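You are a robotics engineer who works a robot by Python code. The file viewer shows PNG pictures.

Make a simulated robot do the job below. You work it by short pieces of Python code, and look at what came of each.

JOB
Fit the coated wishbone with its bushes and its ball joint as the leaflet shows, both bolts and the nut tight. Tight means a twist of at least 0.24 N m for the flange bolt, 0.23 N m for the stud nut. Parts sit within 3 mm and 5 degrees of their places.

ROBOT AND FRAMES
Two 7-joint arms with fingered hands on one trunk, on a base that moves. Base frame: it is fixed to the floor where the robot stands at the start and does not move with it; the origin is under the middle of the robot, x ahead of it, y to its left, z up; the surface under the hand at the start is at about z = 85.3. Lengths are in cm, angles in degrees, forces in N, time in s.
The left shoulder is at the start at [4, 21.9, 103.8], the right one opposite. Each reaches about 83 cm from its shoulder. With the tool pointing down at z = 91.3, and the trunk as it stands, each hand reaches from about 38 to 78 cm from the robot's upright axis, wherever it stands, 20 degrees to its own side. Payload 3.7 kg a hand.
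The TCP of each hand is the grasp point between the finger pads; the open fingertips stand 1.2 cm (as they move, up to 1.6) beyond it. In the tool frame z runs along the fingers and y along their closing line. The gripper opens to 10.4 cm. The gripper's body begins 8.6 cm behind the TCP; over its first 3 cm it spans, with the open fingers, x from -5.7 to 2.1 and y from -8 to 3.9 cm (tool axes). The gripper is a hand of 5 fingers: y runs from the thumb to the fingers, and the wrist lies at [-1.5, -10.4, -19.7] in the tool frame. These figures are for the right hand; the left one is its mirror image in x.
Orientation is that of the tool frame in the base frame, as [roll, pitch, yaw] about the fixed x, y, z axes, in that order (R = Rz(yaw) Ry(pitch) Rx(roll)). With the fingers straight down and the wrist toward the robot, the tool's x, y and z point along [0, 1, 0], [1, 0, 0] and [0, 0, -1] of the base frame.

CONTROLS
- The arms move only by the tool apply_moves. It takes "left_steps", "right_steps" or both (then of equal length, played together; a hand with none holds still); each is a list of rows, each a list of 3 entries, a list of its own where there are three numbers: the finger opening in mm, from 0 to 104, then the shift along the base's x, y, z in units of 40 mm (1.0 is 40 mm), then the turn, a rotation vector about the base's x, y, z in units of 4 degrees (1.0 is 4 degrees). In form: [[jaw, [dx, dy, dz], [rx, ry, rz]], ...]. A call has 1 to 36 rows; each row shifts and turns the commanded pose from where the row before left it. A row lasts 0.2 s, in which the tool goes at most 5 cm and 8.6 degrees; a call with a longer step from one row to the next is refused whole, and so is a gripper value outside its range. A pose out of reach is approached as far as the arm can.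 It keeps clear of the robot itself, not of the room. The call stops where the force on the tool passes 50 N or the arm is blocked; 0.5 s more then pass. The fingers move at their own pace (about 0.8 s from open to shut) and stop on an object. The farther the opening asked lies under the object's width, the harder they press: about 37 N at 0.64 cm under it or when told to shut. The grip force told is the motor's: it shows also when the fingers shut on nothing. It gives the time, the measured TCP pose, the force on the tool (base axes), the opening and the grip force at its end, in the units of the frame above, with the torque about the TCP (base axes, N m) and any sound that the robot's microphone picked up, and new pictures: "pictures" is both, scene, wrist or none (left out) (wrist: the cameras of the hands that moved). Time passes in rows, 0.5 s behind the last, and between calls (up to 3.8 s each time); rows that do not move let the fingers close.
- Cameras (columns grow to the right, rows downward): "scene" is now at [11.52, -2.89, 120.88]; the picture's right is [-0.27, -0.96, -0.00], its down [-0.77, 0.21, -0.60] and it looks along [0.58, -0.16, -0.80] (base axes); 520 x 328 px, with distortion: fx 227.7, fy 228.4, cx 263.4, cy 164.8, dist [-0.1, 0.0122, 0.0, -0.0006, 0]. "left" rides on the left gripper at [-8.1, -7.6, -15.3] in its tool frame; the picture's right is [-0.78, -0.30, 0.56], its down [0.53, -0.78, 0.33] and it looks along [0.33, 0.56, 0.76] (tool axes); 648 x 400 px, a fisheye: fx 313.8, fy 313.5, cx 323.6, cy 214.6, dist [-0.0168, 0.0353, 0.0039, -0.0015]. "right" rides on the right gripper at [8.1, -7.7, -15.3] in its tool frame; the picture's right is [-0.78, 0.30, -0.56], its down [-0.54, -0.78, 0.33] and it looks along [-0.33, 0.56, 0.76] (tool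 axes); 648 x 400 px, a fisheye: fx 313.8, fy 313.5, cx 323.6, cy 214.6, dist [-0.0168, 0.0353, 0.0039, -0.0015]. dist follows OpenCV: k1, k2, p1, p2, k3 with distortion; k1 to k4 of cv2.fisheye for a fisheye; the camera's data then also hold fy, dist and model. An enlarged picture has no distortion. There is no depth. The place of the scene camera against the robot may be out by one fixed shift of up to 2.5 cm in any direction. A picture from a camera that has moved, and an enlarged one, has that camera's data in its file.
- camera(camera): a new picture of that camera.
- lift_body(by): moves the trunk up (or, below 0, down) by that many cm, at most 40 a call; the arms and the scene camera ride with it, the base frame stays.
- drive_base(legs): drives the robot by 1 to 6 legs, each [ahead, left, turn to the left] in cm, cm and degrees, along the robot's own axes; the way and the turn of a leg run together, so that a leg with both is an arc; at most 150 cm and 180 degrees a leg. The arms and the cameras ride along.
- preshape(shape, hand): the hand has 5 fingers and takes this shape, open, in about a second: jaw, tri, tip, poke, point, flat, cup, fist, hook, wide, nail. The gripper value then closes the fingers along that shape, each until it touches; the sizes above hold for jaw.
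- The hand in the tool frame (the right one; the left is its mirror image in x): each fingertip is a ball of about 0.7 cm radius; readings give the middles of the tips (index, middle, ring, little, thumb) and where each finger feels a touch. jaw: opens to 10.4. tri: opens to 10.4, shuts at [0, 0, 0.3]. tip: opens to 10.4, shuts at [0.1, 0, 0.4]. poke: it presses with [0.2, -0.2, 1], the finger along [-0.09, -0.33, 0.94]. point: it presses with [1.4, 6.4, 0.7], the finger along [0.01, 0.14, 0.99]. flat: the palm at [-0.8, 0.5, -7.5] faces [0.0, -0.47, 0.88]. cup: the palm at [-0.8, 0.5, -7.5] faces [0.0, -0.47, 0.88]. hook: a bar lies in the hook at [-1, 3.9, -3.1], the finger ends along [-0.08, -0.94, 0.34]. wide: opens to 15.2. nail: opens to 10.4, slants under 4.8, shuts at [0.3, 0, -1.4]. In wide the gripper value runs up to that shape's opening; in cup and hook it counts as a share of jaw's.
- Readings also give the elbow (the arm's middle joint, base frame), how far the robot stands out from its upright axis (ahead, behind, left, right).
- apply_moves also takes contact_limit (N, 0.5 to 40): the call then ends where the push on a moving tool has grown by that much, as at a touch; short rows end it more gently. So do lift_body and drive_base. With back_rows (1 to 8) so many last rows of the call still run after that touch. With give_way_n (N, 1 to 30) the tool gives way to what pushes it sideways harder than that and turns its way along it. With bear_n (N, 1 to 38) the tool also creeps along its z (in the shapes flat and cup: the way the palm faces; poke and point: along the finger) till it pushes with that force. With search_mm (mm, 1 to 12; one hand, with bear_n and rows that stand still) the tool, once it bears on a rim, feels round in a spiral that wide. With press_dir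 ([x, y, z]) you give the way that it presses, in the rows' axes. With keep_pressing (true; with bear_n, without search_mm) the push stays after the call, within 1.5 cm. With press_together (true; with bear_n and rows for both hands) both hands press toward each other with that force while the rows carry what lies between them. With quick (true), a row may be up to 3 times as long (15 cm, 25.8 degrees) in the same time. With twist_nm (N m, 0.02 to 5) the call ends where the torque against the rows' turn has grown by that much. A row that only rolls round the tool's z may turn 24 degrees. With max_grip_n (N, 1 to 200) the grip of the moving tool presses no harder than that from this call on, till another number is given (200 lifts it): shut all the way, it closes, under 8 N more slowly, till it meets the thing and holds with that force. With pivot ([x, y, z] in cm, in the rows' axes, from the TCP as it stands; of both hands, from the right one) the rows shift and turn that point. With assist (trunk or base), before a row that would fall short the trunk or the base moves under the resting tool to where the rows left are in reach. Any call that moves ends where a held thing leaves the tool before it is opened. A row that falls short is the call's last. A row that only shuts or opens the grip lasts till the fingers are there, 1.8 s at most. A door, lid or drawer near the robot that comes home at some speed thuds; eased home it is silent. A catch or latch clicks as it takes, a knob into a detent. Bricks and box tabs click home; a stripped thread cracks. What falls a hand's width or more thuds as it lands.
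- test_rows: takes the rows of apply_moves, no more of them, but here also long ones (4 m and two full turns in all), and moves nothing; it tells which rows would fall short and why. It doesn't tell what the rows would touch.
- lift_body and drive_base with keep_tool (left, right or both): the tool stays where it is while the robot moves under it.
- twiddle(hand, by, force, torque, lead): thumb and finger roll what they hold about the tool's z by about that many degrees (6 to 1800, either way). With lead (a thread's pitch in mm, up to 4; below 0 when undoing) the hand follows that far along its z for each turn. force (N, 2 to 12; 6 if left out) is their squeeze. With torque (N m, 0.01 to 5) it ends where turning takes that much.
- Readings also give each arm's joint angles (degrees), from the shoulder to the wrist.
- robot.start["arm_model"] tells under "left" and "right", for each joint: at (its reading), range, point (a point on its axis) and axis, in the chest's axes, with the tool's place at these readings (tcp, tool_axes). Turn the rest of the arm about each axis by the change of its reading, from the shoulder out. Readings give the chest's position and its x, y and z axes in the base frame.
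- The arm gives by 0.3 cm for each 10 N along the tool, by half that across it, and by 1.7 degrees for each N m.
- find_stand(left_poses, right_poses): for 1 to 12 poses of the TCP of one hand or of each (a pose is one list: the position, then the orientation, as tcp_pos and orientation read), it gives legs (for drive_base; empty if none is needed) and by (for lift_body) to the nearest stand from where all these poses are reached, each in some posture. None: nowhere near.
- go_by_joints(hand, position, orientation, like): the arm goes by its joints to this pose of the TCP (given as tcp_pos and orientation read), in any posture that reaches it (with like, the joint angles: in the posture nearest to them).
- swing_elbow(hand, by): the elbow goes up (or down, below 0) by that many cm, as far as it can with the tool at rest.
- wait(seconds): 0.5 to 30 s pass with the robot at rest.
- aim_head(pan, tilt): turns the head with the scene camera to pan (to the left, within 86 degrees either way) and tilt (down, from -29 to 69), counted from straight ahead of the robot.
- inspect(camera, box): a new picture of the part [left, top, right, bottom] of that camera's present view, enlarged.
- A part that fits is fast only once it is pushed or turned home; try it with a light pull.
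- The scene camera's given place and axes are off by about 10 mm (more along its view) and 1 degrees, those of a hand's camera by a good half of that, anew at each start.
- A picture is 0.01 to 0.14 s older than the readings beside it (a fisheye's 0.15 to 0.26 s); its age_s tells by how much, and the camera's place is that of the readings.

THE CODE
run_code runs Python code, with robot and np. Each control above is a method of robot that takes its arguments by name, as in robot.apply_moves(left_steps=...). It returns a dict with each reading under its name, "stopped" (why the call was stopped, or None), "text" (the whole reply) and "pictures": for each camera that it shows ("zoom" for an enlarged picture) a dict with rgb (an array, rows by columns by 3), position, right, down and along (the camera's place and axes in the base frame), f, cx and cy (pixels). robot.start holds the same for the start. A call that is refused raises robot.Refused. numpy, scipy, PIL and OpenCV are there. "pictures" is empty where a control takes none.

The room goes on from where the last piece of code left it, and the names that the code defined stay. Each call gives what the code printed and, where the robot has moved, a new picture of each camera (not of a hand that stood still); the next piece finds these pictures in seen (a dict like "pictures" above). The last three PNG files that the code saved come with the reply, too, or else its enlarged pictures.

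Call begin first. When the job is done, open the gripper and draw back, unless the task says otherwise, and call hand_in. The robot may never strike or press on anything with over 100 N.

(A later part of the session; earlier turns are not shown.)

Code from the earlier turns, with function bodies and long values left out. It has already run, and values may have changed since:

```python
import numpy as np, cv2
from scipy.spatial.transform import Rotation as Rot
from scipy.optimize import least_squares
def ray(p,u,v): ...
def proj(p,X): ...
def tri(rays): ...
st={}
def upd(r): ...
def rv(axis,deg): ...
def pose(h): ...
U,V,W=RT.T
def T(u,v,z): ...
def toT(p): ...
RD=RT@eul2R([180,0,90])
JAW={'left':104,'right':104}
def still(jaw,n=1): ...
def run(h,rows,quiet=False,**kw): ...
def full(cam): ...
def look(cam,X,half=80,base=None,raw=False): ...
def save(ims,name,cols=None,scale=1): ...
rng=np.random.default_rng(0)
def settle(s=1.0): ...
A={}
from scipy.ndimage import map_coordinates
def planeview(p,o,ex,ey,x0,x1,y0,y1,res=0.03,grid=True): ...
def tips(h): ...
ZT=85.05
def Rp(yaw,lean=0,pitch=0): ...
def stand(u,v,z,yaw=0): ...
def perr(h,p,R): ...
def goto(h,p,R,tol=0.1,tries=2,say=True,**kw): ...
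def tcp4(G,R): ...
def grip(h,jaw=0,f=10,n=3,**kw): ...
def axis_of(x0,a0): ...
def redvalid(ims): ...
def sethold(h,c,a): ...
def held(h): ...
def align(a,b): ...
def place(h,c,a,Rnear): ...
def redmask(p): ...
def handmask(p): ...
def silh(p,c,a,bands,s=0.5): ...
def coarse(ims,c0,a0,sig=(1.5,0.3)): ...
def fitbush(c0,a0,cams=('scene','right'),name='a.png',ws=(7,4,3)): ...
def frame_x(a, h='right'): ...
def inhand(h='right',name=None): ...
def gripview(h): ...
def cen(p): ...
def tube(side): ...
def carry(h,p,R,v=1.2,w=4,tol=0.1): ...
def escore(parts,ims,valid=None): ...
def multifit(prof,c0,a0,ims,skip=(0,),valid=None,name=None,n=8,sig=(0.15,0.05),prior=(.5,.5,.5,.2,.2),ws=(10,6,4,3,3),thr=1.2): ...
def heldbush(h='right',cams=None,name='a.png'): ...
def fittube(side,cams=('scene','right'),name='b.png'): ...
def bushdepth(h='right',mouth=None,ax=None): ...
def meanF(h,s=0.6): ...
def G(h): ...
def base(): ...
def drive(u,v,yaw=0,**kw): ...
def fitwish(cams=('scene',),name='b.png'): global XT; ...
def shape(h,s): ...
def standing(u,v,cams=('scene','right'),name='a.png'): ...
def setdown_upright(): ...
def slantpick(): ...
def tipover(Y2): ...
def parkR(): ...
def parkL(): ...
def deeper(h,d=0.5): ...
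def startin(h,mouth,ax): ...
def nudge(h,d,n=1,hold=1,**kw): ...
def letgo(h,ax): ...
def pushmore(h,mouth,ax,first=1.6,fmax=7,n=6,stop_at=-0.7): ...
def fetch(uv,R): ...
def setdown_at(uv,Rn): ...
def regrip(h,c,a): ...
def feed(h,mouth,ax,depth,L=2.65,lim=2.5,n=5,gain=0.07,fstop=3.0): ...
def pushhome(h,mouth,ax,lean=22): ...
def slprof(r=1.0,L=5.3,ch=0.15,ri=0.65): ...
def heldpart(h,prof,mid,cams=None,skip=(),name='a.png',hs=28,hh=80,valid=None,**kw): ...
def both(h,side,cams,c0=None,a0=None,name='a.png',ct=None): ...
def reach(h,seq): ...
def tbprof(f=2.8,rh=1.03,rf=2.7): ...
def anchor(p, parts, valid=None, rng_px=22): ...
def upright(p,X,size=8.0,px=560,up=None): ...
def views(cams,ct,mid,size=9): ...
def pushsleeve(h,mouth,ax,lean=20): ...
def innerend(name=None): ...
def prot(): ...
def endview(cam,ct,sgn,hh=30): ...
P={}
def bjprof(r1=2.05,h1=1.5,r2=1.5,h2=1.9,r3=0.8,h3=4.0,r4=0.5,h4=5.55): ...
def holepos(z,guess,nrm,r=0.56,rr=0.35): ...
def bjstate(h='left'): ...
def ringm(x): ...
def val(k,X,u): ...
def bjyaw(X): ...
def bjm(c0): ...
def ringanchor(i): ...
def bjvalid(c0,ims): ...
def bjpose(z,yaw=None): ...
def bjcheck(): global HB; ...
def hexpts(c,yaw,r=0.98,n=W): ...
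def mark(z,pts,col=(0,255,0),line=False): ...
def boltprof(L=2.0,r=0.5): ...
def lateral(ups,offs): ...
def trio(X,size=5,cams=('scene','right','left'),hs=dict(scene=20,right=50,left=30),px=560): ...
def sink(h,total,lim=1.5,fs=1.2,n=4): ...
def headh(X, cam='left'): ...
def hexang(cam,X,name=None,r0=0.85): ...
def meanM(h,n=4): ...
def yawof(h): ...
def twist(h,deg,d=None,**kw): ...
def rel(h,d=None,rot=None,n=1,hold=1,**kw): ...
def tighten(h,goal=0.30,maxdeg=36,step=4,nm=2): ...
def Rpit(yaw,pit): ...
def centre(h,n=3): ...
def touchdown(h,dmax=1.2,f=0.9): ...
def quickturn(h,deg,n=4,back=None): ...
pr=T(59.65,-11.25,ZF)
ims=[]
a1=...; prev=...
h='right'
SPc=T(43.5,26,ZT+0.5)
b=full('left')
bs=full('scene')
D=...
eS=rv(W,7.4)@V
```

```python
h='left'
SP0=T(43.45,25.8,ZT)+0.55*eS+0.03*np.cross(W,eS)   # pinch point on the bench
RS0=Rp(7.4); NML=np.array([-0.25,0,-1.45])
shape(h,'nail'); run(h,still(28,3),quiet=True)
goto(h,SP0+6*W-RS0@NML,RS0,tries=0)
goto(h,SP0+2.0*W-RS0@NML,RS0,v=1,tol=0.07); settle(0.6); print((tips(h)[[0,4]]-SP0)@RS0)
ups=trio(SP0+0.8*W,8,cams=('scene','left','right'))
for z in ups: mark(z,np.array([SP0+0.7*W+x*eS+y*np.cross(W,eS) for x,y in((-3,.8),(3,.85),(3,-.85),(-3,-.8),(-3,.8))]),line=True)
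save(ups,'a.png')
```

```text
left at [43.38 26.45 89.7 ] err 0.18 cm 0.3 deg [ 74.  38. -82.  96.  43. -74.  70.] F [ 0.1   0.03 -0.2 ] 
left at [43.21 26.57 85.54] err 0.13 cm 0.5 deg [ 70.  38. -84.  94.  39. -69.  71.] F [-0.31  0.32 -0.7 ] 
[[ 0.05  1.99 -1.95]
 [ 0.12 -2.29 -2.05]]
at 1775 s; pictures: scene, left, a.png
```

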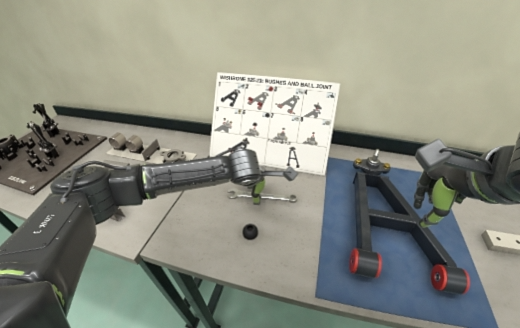

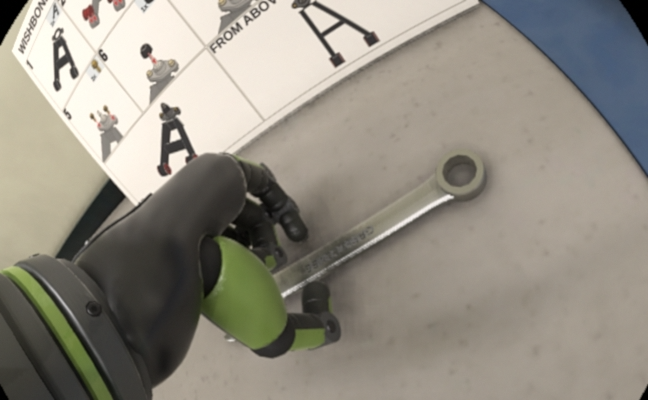

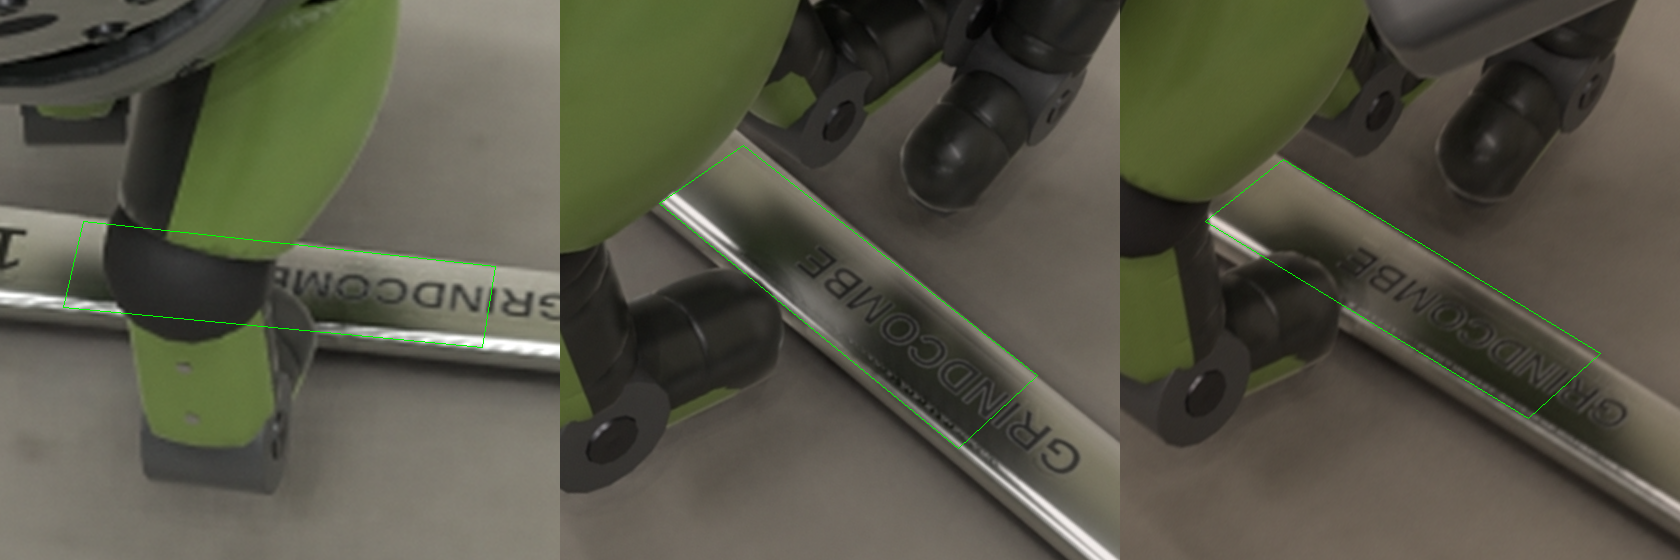

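```python
h='left'
rel(h,-0.8*W+0.1*RS0[:,1]-0.08*RS0[:,0],n=3)
touchdown(h,0.9)
r=run(h,still(28,3),quiet=True,bear_n=3); print(toT(r['left_ft_force']),r.get('left_touch'),(tips(h)[[0,4]]-SP0)@RS0)
r=run(h,still(0,5),quiet=True,bear_n=3,max_grip_n=6); print(toT(r['left_ft_force']),r.get('left_touch'),st['left_fingertips'],st['left_opening'],st['left_grip_force'])
u0=trio(SP0+0.8*W,8)
r=rel(h,1.2*W,n=2,hold=2); M,F,r=meanM(h,4); print('F',toT(F),'M',toT(M),r.get('left_touch'),st['left_fingertips'],st['left_opening'])
u1=trio(SP0+1.6*W,8)
save(u0+u1,'a.png',cols=3); save([look('scene',SP0+W,55),look('right',SP0+W,75)],'b.png')
```

```text
touch: TCP [43.51 26.6  84.28] [-0.24 -0.35  1.9 ] [[-0.6, 1.65, -0.68], None, None, None, None]
[-0.03  1.14  3.5 ] [[-0.59, 1.7, -0.72], None, None, None, [-0.23, -2.17, -0.71]] [[ 0.06  2.27 -0.61]
 [ 0.13 -2.01 -0.69]]
[-0.44 -0.97  2.1 ] [[-0.26, 0.87, -1.33], None, None, None, [-0.32, -0.95, -1.28]] [[-0.37, 1.34, -1.37], [0.9, -0.41, -5.41], [2.54, -0.69, -6.03], [3.58, -0.84, -6.58], [-0.35, -1.47, -1.49]] 1.33 6.2
F [ 0.12  0.1  -1.49] M [-0.    0.01  0.  ] [[-0.22, 0.65, -1.12], None, None, None, [-0.24, -0.99, -0.69]] [[-0.38, 1.08, -1.41], [0.8, -0.15, -5.79], [2.53, -0.55, -6.52], [3.68, -0.6, -7.04], [-0.24, -1.53, -1.35]] 1.06
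at 1784 s; pictures: scene, left, a.png, b.png
```

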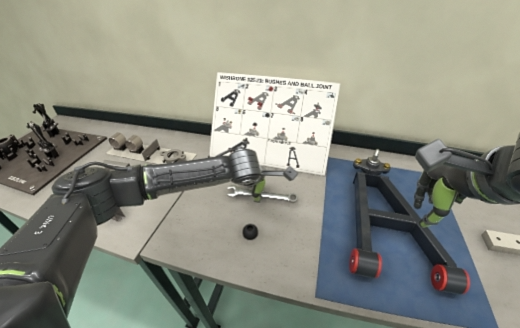

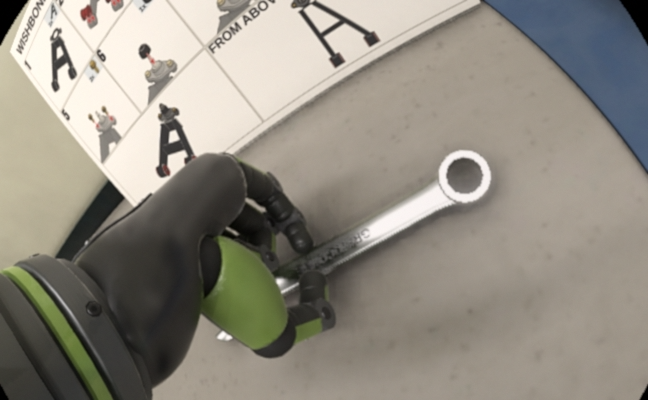

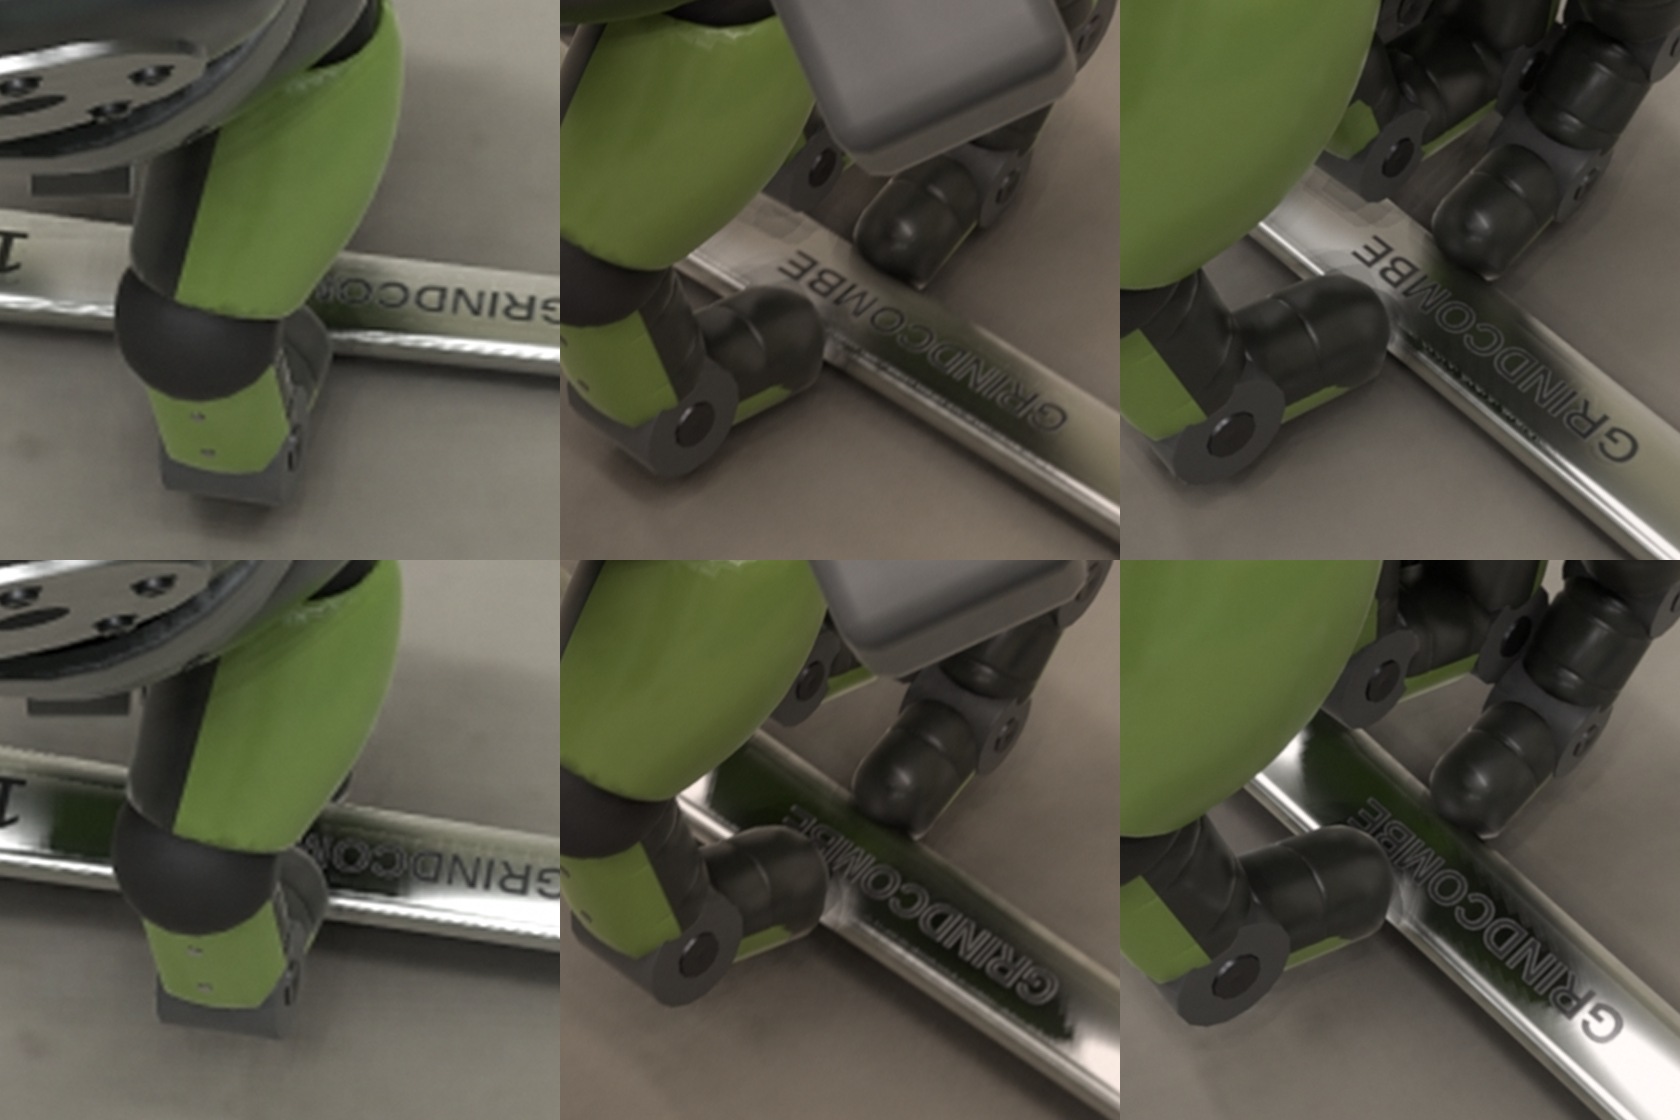

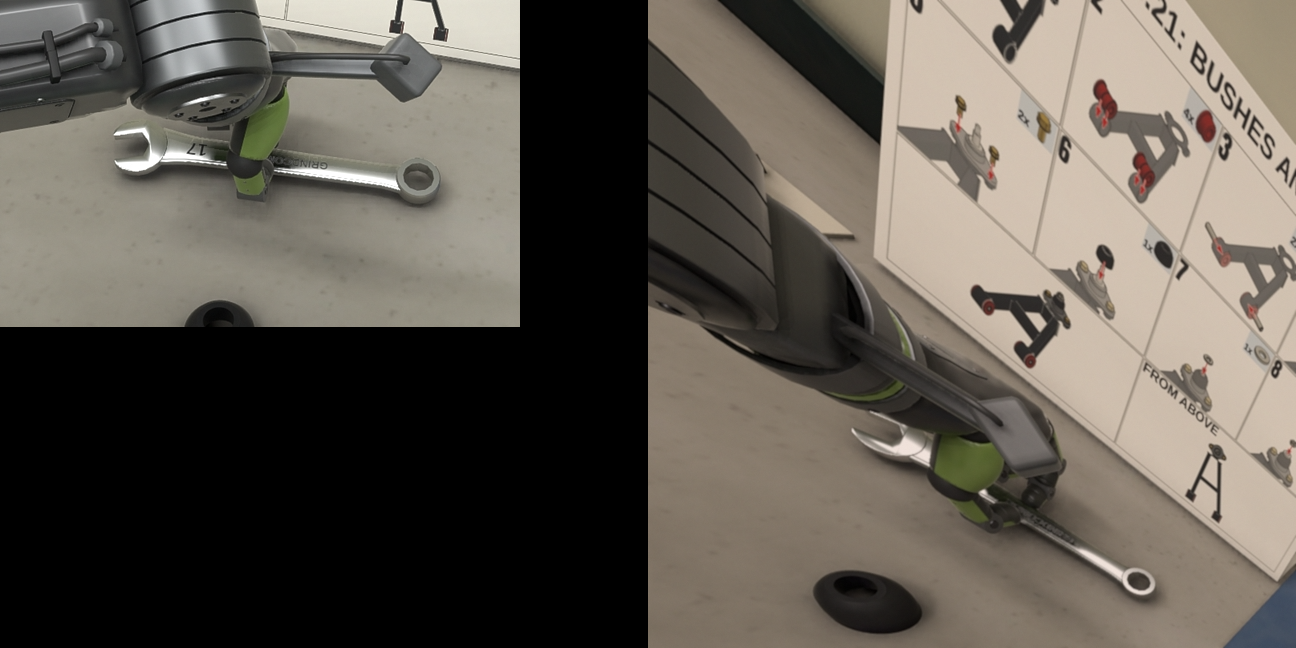

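```python
# spanner frame: origin at the hex centre on the jaw's top face, x along the shaft toward the jaw, z up
def arc(c,r,a0,a1,n): t=np.radians(np.linspace(a0,a1,n)); return np.c_[c[0]+r*np.cos(t),c[1]+r*np.sin(t)]
jx=np.array([np.cos(np.radians(15)),np.sin(np.radians(15))]); jy=np.array([-jx[1],jx[0]])
def seg(a,b,n): return np.linspace(a,b,n)
SPC=[(seg(-0.5*jx+0.88*jy,1.35*jx+0.88*jy,14),0),(seg(-0.5*jx-0.88*jy,1.35*jx-0.88*jy,14),0),
     (seg(-0.5*jx+0.88*jy,-0.98*jx,6),0),(seg(-0.5*jx-0.88*jy,-0.98*jx,6),0),
     (arc((-0.25,-0.06),1.95,55,335,50),0),
     (arc((-18.65,-0.1),0.97,0,360,40),0.33),(arc((-18.65,-0.1),1.38,0,360,40),0.33)]
def sppts(c,R):
    Xs=[];Ts=[]
    for xy,z in SPC:
        X=np.c_[xy,np.full(len(xy),z)]; t=np.gradient(X,axis=0); Xs.append(X); Ts.append(t/np.linalg.norm(t,axis=1)[:,None])
    return c+np.concatenate(Xs)@R.T,np.concatenate(Ts)@R.T
def spdraw(p,c,R):
    im=p['rgb'].copy()
    for u in proj(p,sppts(c,R)[0]):
        if np.abs(u).max()<5000: cv2.circle(im,(int(round(u[0])),int(round(u[1]))),1,(0,255,0),-1)
    return im
def spfit(c0,R0,ims,ws=(10,7,4,3),prior=(.5,.5,.5,.3,.1,.1),valid=None,say=True):
    m=lambda x:(c0+x[:3]+R0@np.array([-8.6,0,0])-R0@Rot.from_rotvec(x[3:]).as_matrix()@np.array([-8.6,0,0]),R0@Rot.from_rotvec(x[3:]).as_matrix())
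    x=np.zeros(6); Gs=[cv2.GaussianBlur(p['rgb'].astype(np.float32),(0,0),1.0) for p in ims]
    for w in ws:
        obs=[]; X,tn=sppts(*m(x))
        for k,p in enumerate(ims):
            u=proj(p,X); t=proj(p,X+0.01*tn)-u; t/=np.linalg.norm(t,axis=1)[:,None]+1e-12; nrm=np.c_[-t[:,1],t[:,0]]
            H,Wd=p['rgb'].shape[:2]; ok=(u[:,0]>w)&(u[:,0]<Wd-w)&(u[:,1]>w)&(u[:,1]<H-w)
            if valid: ok&=valid(k,X)
            if not ok.any(): continue
            idx=np.where(ok)[0]; s=np.arange(-w-1,w+1.01,0.5); Pp=u[idx][:,None]+nrm[idx][:,None]*s[None,:,None]
            I=np.stack([map_coordinates(Gs[k][...,ch],[Pp[...,1],Pp[...,0]],order=1,mode='nearest') for ch in range(3)],-1)
            g=np.linalg.norm(I[:,2:]-I[:,:-2],axis=2); ss=s[1:-1]; pk=np.zeros_like(g); pk[:,1:-1]=np.where((g[:,1:-1]>=g[:,2:])&(g[:,1:-1]>=g[:,:-2]),g[:,1:-1],0)
            b=(np.minimum(pk,12)**.5*np.exp(-0.5*(ss/w)**2)).argmax(1); good=pk[np.arange(len(b)),b]>1.5
            obs.append((k,idx[good],nrm[idx][good],(u[idx]+nrm[idx]*ss[b][:,None])[good]))
        def f(y):
            X=sppts(*m(y))[0]; return np.concatenate([((proj(ims[k],X[i])-q)*n).sum(1) for k,i,n,q in obs]+[y/np.array(prior)])
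        s=least_squares(f,x,loss='soft_l1' if w>5 else 'cauchy',x_scale='jac'); x=s.x
    c,R=m(x)
    if say: print('spanner hex centre',toT(c),'x',toT(R[:,0]).round(3),'normal',toT(R[:,2]).round(3),'med %.2f'%np.median(np.abs(s.fun)))
    return c,R
RSP0=np.c_[eS,np.cross(W,eS),W]; cSP0=T(43.45,25.8,ZT+0.75)+9.08*eS+0.2*np.cross(W,eS)
old=[A['l_sp2'],A['s_sp2'],A['l_sp3'],A['s_sp3']]
cSP0,RSP0=spfit(cSP0,RSP0,old,ws=(6,4,3))
save([spdraw(p,cSP0,RSP0) for p in old],'a.png',cols=2)
h='left'; r=settle(8); print(r.get('left_touch'),st['left_fingertips'],st['left_opening'])
cur=[look('scene',cSP0+W,20),look('scene',cSP0+W-18.6*eS,20),look('left',cSP0+W-18.6*eS,45),look('right',cSP0+W-18.6*eS,24)]
save([spdraw(p,cSP0+1.1*W,RSP0) for p in cur],'b.png',cols=2)
```

```text
spanner hex centre [42.08 34.81 85.78] x [-0.12  0.99 -0.  ] normal [0.01 0.01 1.  ] med 0.53
[[-0.32, 0.75, -1.19], None, None, None, [-0.13, -0.94, -0.73]] [[-0.29, 1.24, -1.36], [0.8, -0.15, -5.79], [2.53, -0.55, -6.52], [3.68, -0.6, -7.04], [-0.23, -1.52, -1.52]] 1.05
at 1792 s; pictures: scene, a.png, b.png
```

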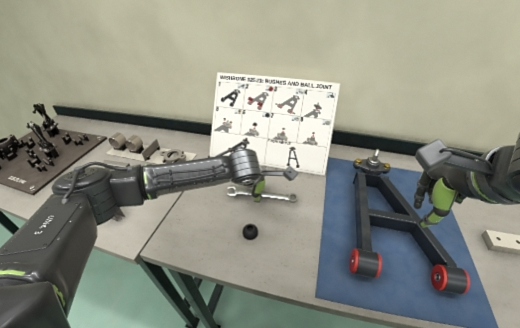

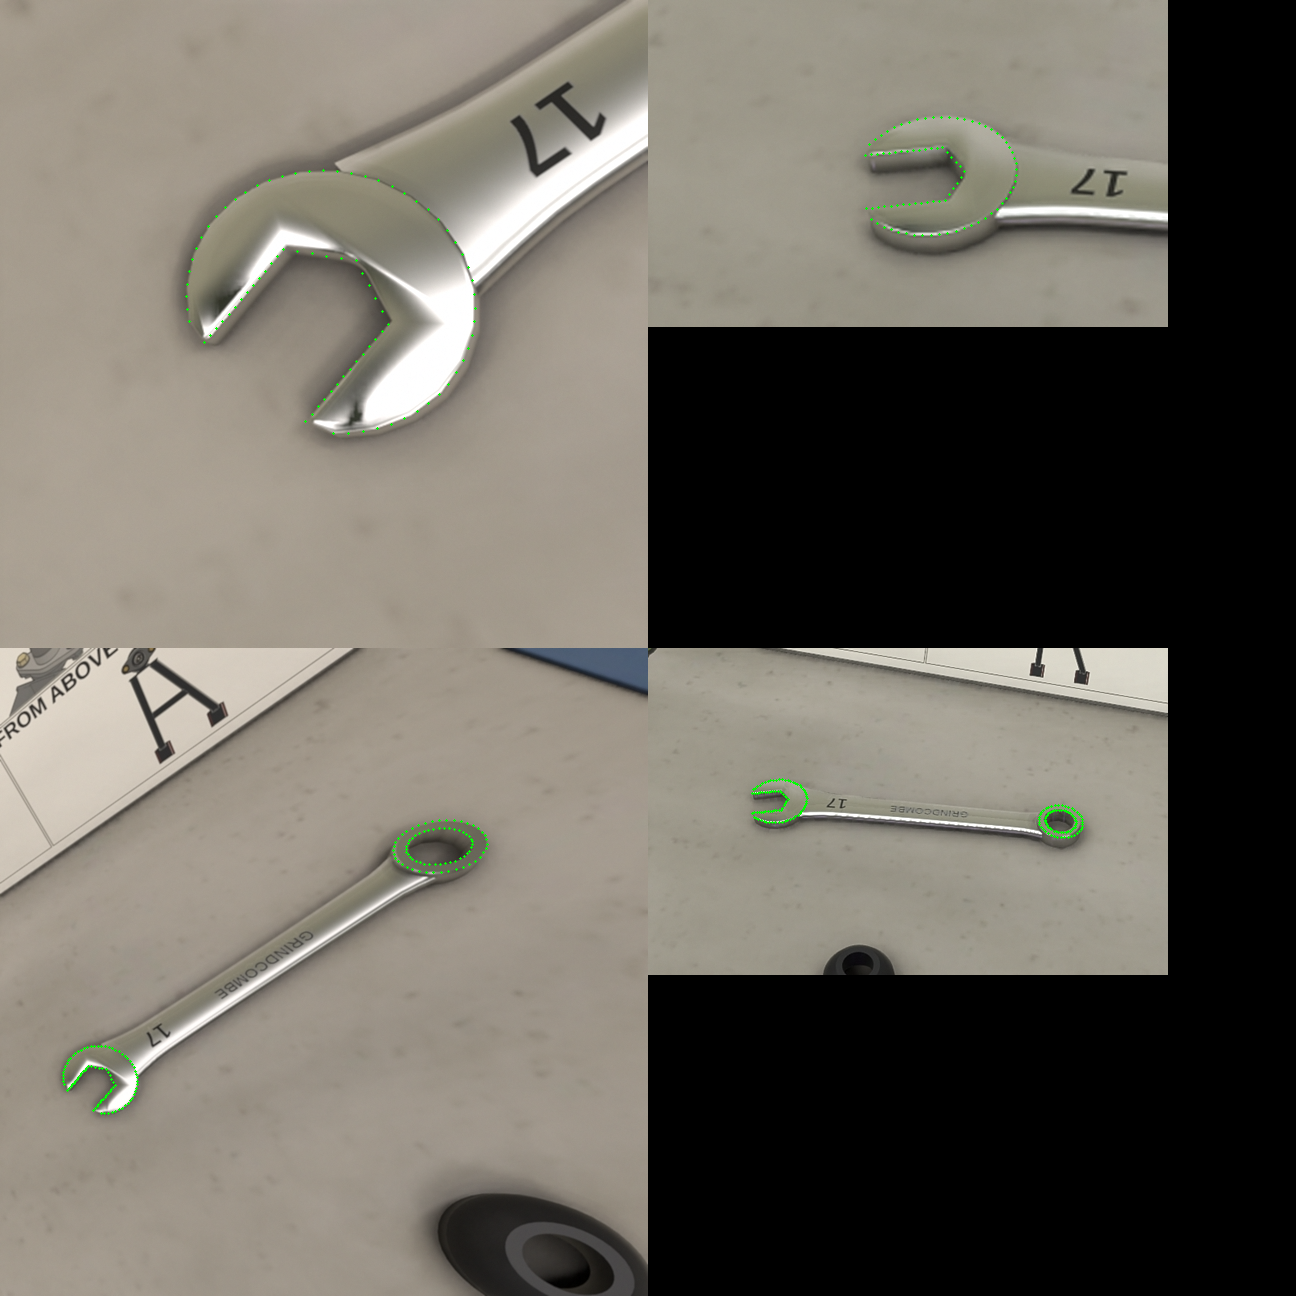

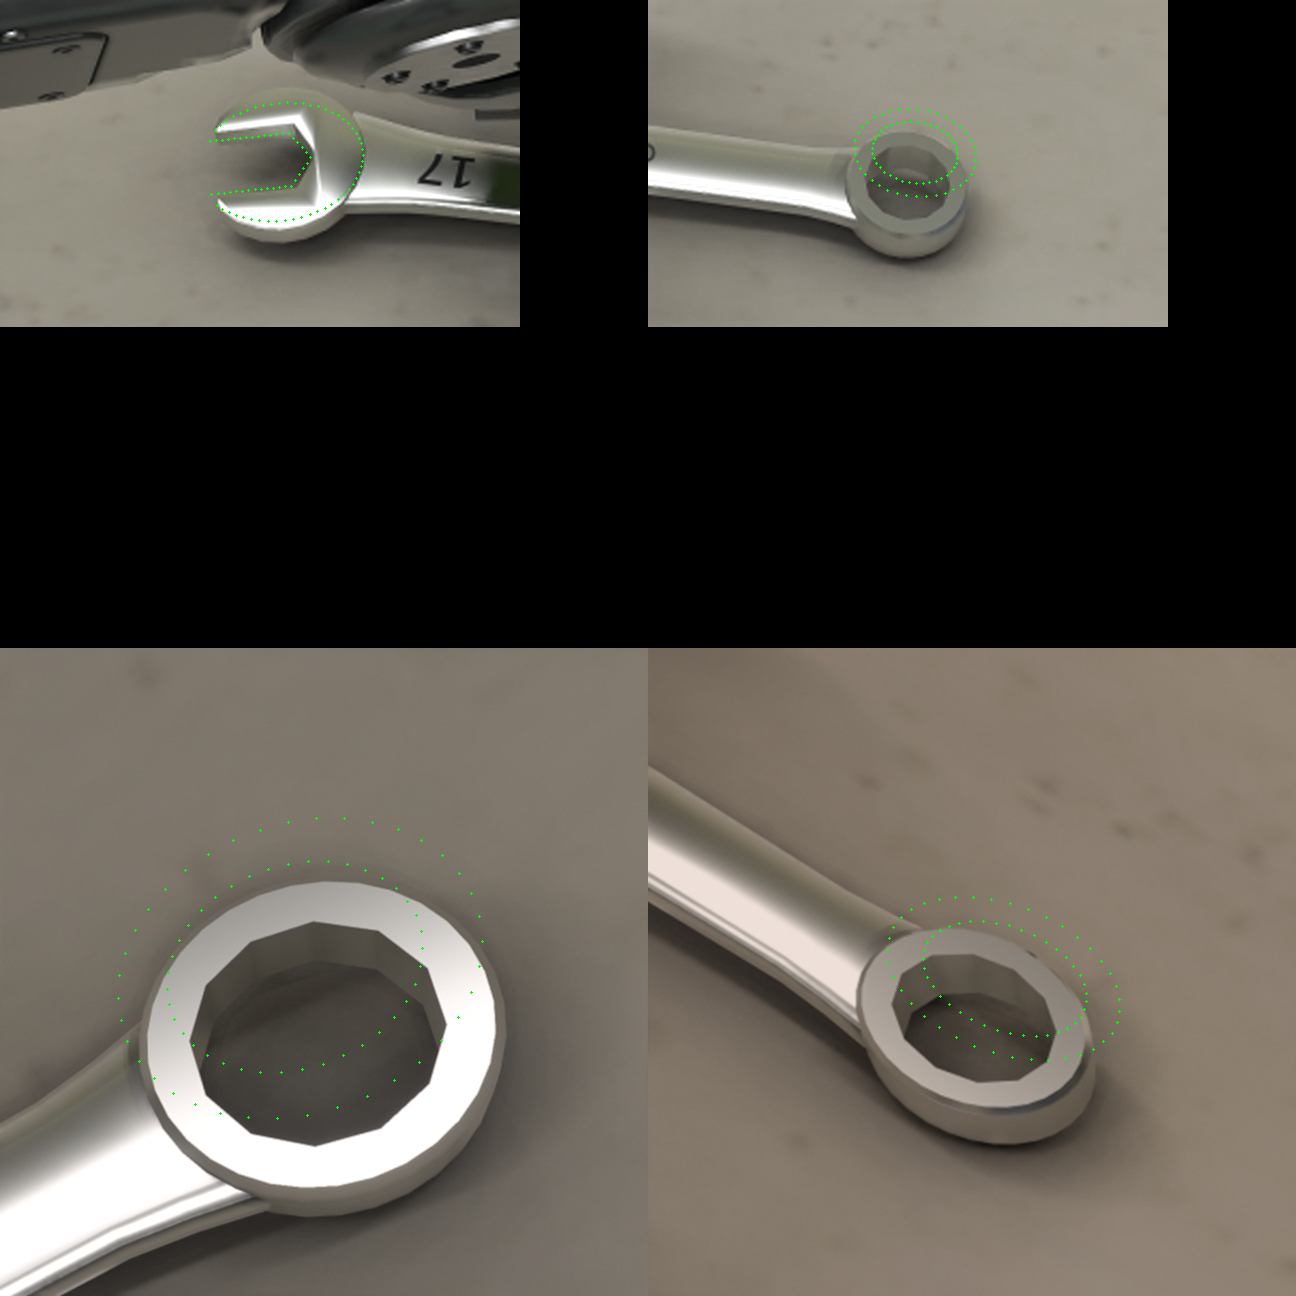

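```python
def spscore(c,R,ims,valid=None):
    X,tn=sppts(c,R); tot=0
    for k,p in enumerate(ims):
        if 'G' not in p: p['G']=cv2.GaussianBlur(p['rgb'].astype(np.float32),(0,0),1.2)
        u=proj(p,X); t=proj(p,X+0.01*tn)-u; t/=np.linalg.norm(t,axis=1)[:,None]+1e-12; nrm=np.c_[-t[:,1],t[:,0]]; H,Wd=p['rgb'].shape[:2]
        ok=(u[:,0]>0)&(u[:,0]<Wd)&(u[:,1]>0)&(u[:,1]<H)
        I=[np.stack([map_coordinates(p['G'][...,ch],[(u+s*nrm)[:,1],(u+s*nrm)[:,0]],order=1,mode='nearest') for ch in range(3)],-1) for s in(-1.5,1.5)]
        tot+=(np.minimum(np.linalg.norm(I[0]-I[1],axis=1),15)*ok).sum()
    return tot
def spmulti(c0,R0,ims,n=12,sig=(0.2,0.1,0.02),**kw):
    res=[]
    for k in range(n):
        c=c0+(k>0)*rng.normal(size=3)*sig[0]; R=R0@Rot.from_rotvec((k>0)*rng.normal(size=3)*[sig[1],sig[2],sig[2]]).as_matrix()
        c,R=spfit(c,R,ims,say=False,**kw); res.append((spscore(c,R,ims),c,R))
    res.sort(key=lambda r:-r[0]); s,c,R=res[0]
    print([int(r[0]) for r in res[:5]],'hex centre',toT(c),'x',toT(R[:,0]).round(3),'normal',toT(R[:,2]).round(3)); return c,R
R0=RSP0@Rot.from_rotvec([-0.28,-0.035,0]).as_matrix()
c,R=spmulti(cSP0+1.1*W-0.1*U,R0,cur,ws=(16,10,6,4,3))
p,Rh=pose('left'); HS=(Rh.T@(c-p),Rh.T@R); print(HS[0],HS[1].round(2))
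save([spdraw(p,c,R) for p in cur],'b.png',cols=2)
```

```text
[3680, 3596, 3578, 2842, 2797] hex centre [42.79 34.99 85.81] x [-0.07  1.   -0.03] normal [-0.25  0.01  0.97]
[ 8.42  0.36 -0.43] [[ 1.    0.05  0.04]
 [ 0.06 -0.97 -0.25]
 [ 0.02  0.25 -0.97]]
at 1792 s; pictures: b.png
```

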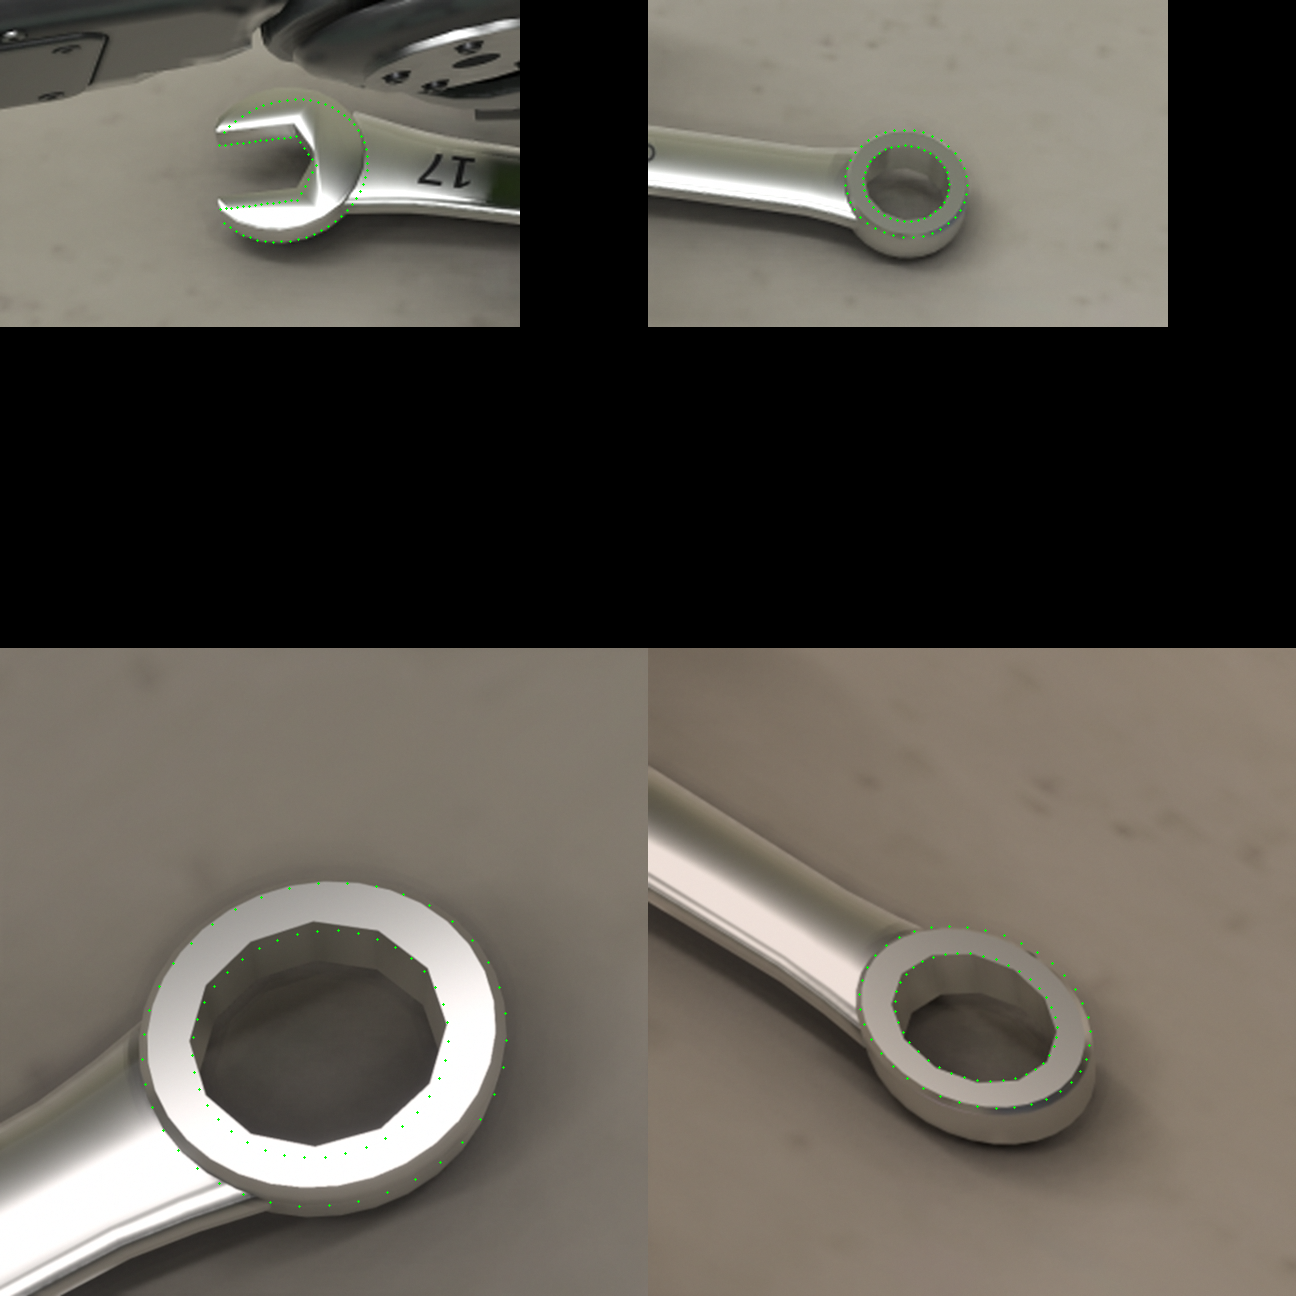

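```python
h='left'
grip(h,0,14,n=3)
rel(h,1.0*W,n=2)
r=settle(2); print(r.get('left_touch'),st['left_fingertips'],st['left_opening'],toT(r['left_mean force']))
def spheld(h='left'): p,Rh=pose(h); return p+Rh@HS[0],Rh@HS[1]
def spviews(c,R,cams=('scene','left','right'),jawonly=False):
    out=[]
    for cm in cams:
        b=full(cm)
        for X in ([c] if jawonly else [c,c-18.6*R[:,0]]):
            if cm=='left' and X is c: continue
            d=np.linalg.norm(X-b['position']); z=look(cm,X,int(max(20 if cm=='scene' else 24,b['f']*3.5/d)),b)
            if z is not None: out.append(z)
    return out
goto('right',T(36,10,100),Rp(0,0),tries=0) if False else None
c,R=spheld(); c=c-0.5*U+0.6*W; cur=spviews(c,R)
c,R=spmulti(c,R@Rot.from_rotvec([0,-0.03,-0.03*-1]).as_matrix(),cur,ws=(16,10,6,4,3),n=16)
save([spdraw(p,c,R) for p in cur],'b.png',cols=3)
```

```text
left t 1792.5 T [43.5  26.59 85.44] F [-0.11  0.7  -1.1 ] M [-0.    0.01  0.01] open 0.82 grip 14.0 z [-0.   -0.01 -1.  ] y [ 0.99  0.13 -0.  ] stop None
   > left_mean force: [0.12, -0.27, -1.29]
   > left_touch: [[-0.29, 0.63, -1.21], -, -, -, [-0.28, -0.98, -0.71]]
   > right_mean force: [0.21, -0.22, -0.16]
   > left joints allow a turn about the tool's z of: [120.0, -110.0]
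   tips [-0.4, 1.0, -1.44] [-0.13, -1.54, -1.39]
[[-0.28, 0.7, -1.19], None, None, None, [-0.3, -1.0, -0.72]] [[-0.27, 1.12, -1.35], [0.95, -0.27, -5.78], [2.53, -0.55, -6.52], [3.68, -0.6, -7.04], [-0.13, -1.54, -1.39]] 0.8 [ 0.02 -0.11 -1.36]
[5183, 4641, 4027, 3923, 3812] hex centre [42.83 35.13 87.03] x [-0.06  1.   -0.02] normal [-0.13  0.01  0.99]
at 1795 s; pictures: scene, left, b.png
```

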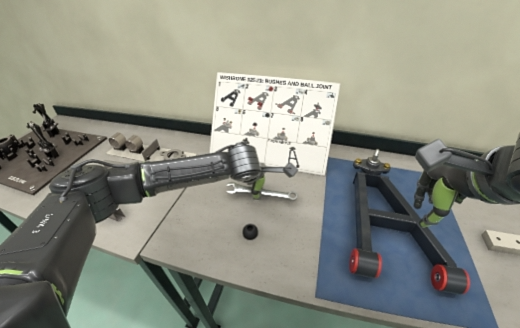

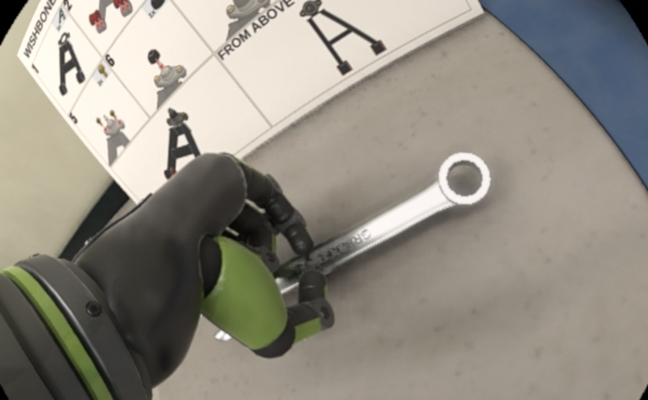

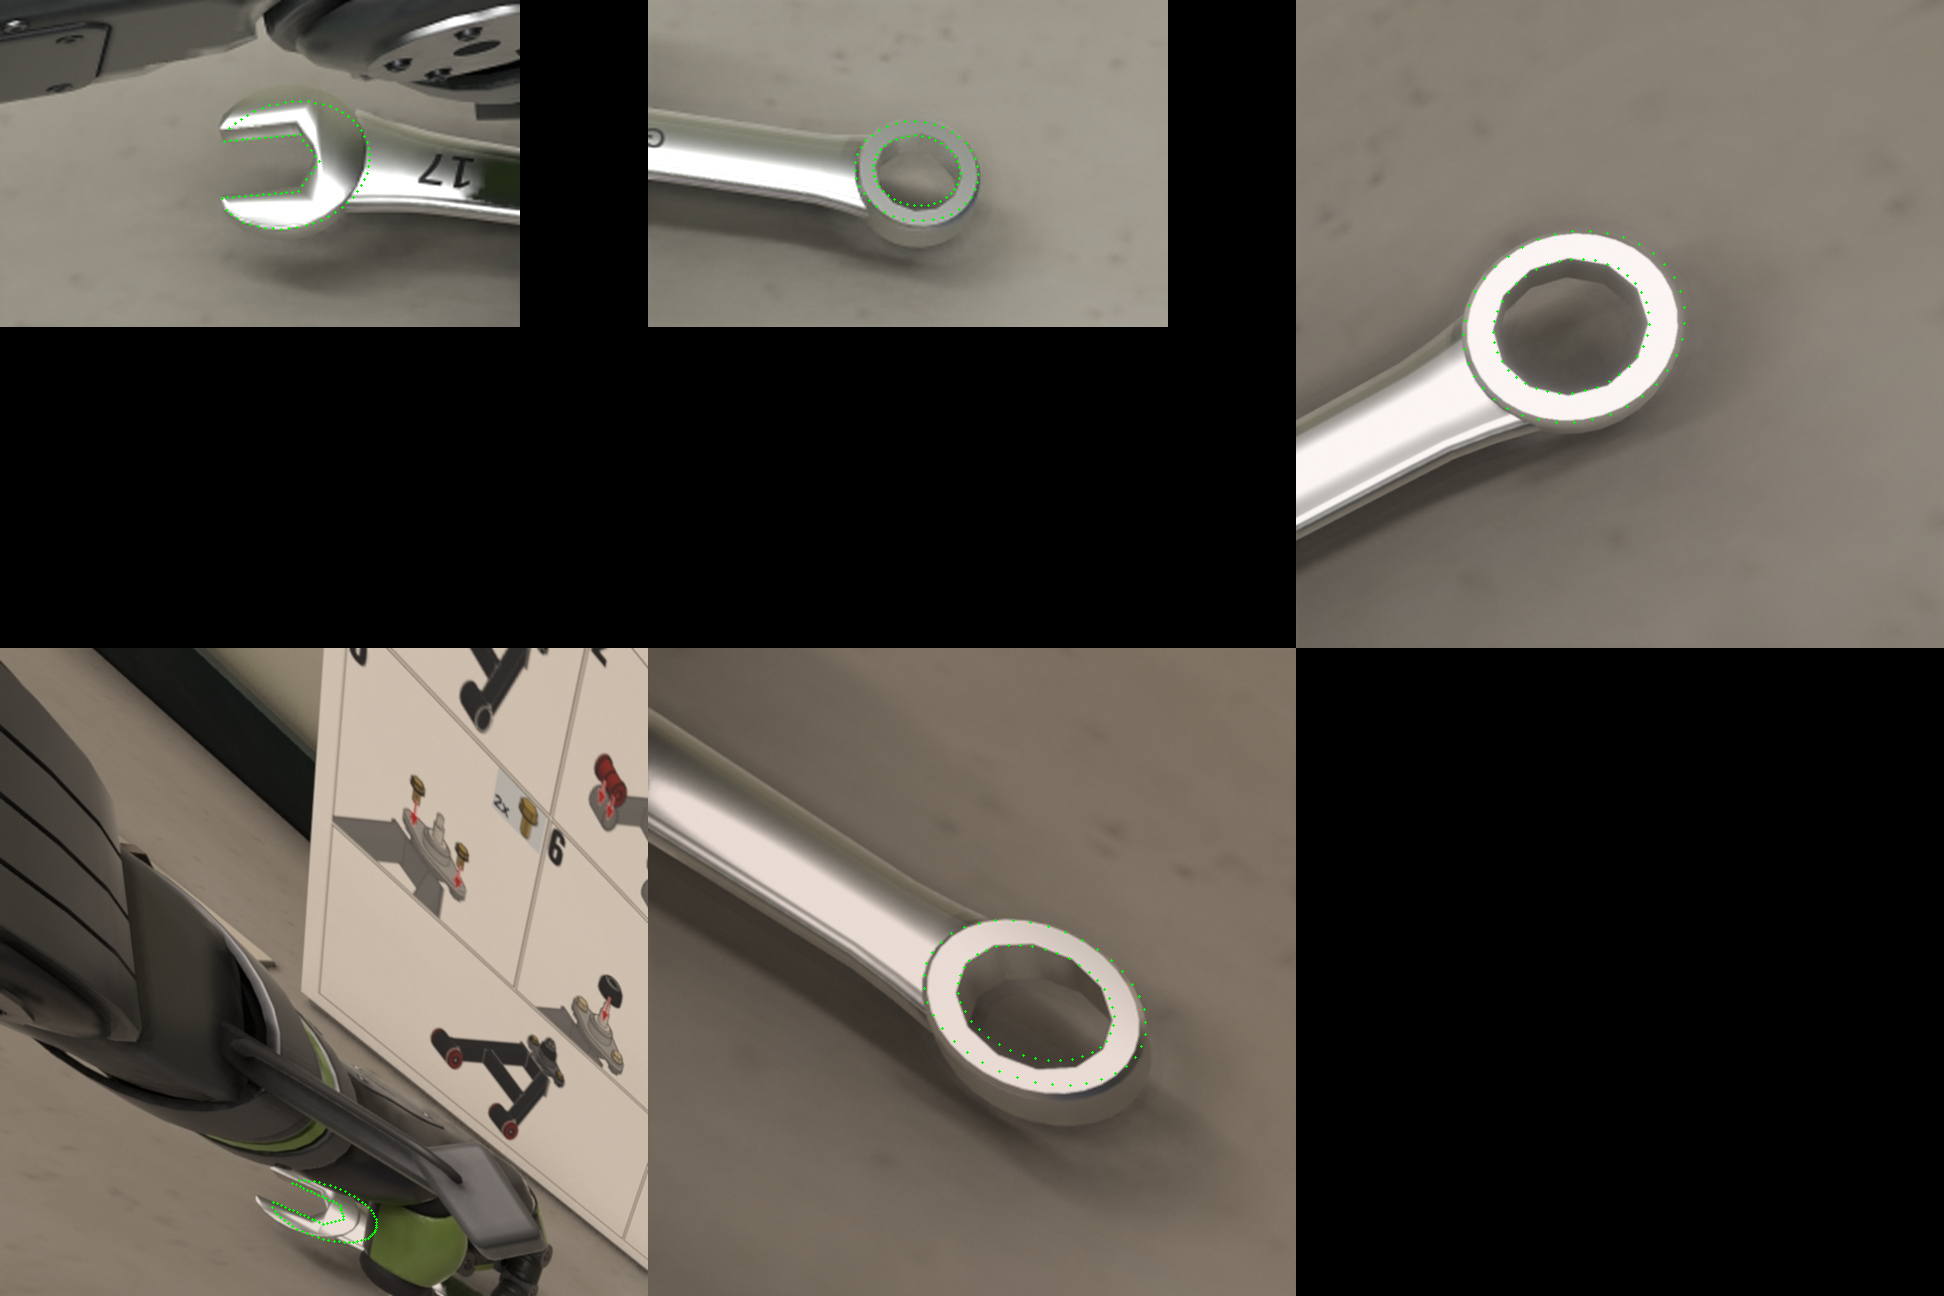

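```python
RGP=[(0.98,0),(1.3,0),(1.38,-0.1),(1.38,-0.95),(1.3,-1.05),(0.98,-1.05)]
rc0=c-18.65*R[:,0]+0.33*R[:,2]
rims=[cur[1],cur[2],cur[4]]
rc,rn=multifit(RGP,rc0,T(-0.3,0,0.95)/np.linalg.norm([.3,.95]),rims,skip=(2,3),name='a.png',n=8,sig=(0.06,0.06),ws=(7,5,3,3))
print(toT(rc),toT(rn))
def sppoints(c0,R0,obs,ring=None):
    # obs: (picture, key, col, row)
    K=dict(tl=np.r_[1.35*jx+0.88*jy,0],tr=np.r_[1.35*jx-0.88*jy,0],cl=np.r_[-0.5*jx+0.88*jy,0],cr=np.r_[-0.5*jx-0.88*jy,0],v=np.r_[-0.98*jx,0],rc=np.array([-18.65,-0.1,0.33]))
    m=lambda x:(c0+x[:3],R0@Rot.from_rotvec(x[3:]).as_matrix())
    def f(x):
        c,R=m(x); out=[(proj(p,c+R@K[k])[0]-[u,v])*np.linalg.norm(c-p['position'])/p['f']/0.04 for p,k,u,v in obs]
        if ring is not None: out+=[(c+R@K['rc']-ring[0])/0.08,(R[:,2]-ring[1])/0.04]
        return np.concatenate(out+[x/np.array([2,2,2,1,1,1])])
    s=least_squares(f,np.zeros(6)); c,R=m(s.x); print('hex centre',toT(c),'x',toT(R[:,0]).round(3),'normal',toT(R[:,2]).round(3),'rms %.2f'%np.sqrt(np.mean(s.fun**2))); return c,R
c,R=sppoints(c,R,[(cur[0],'tr',221,127),(cur[0],'tl',222,199),(cur[0],'cr',299,121),(cur[0],'cl',303,190),(cur[3],'tl',256,1196-648),(cur[3],'tr',271,1166-648)],(rc,rn))
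p,Rh=pose('left'); HS=(Rh.T@(c-p),Rh.T@R); print(HS[0],HS[1].round(2))
save([spdraw(p,c,R) for p in (cur[0],cur[3],cur[2])],'b.png')
```

```text
scores [np.float32(12.9), np.float32(12.89), np.float32(12.88), np.float32(12.86), np.float32(12.84), np.float32(12.82), np.float32(12.13), np.float32(9.99)] best [ 0.11 -0.03 -0.06 -0.04 -0.01]
[43.92 16.52 87.6 ] [-0.28 -0.04  0.96]
hex centre [42.06 34.75 88.11] x [-0.1   0.99  0.05] normal [-0.33 -0.08  0.94] rms 1.91
[ 8.08 -0.36 -1.7 ] [[ 1.    0.05 -0.04]
 [ 0.03 -0.94 -0.34]
 [-0.06  0.34 -0.94]]
at 1795 s; pictures: a.png, b.png
```

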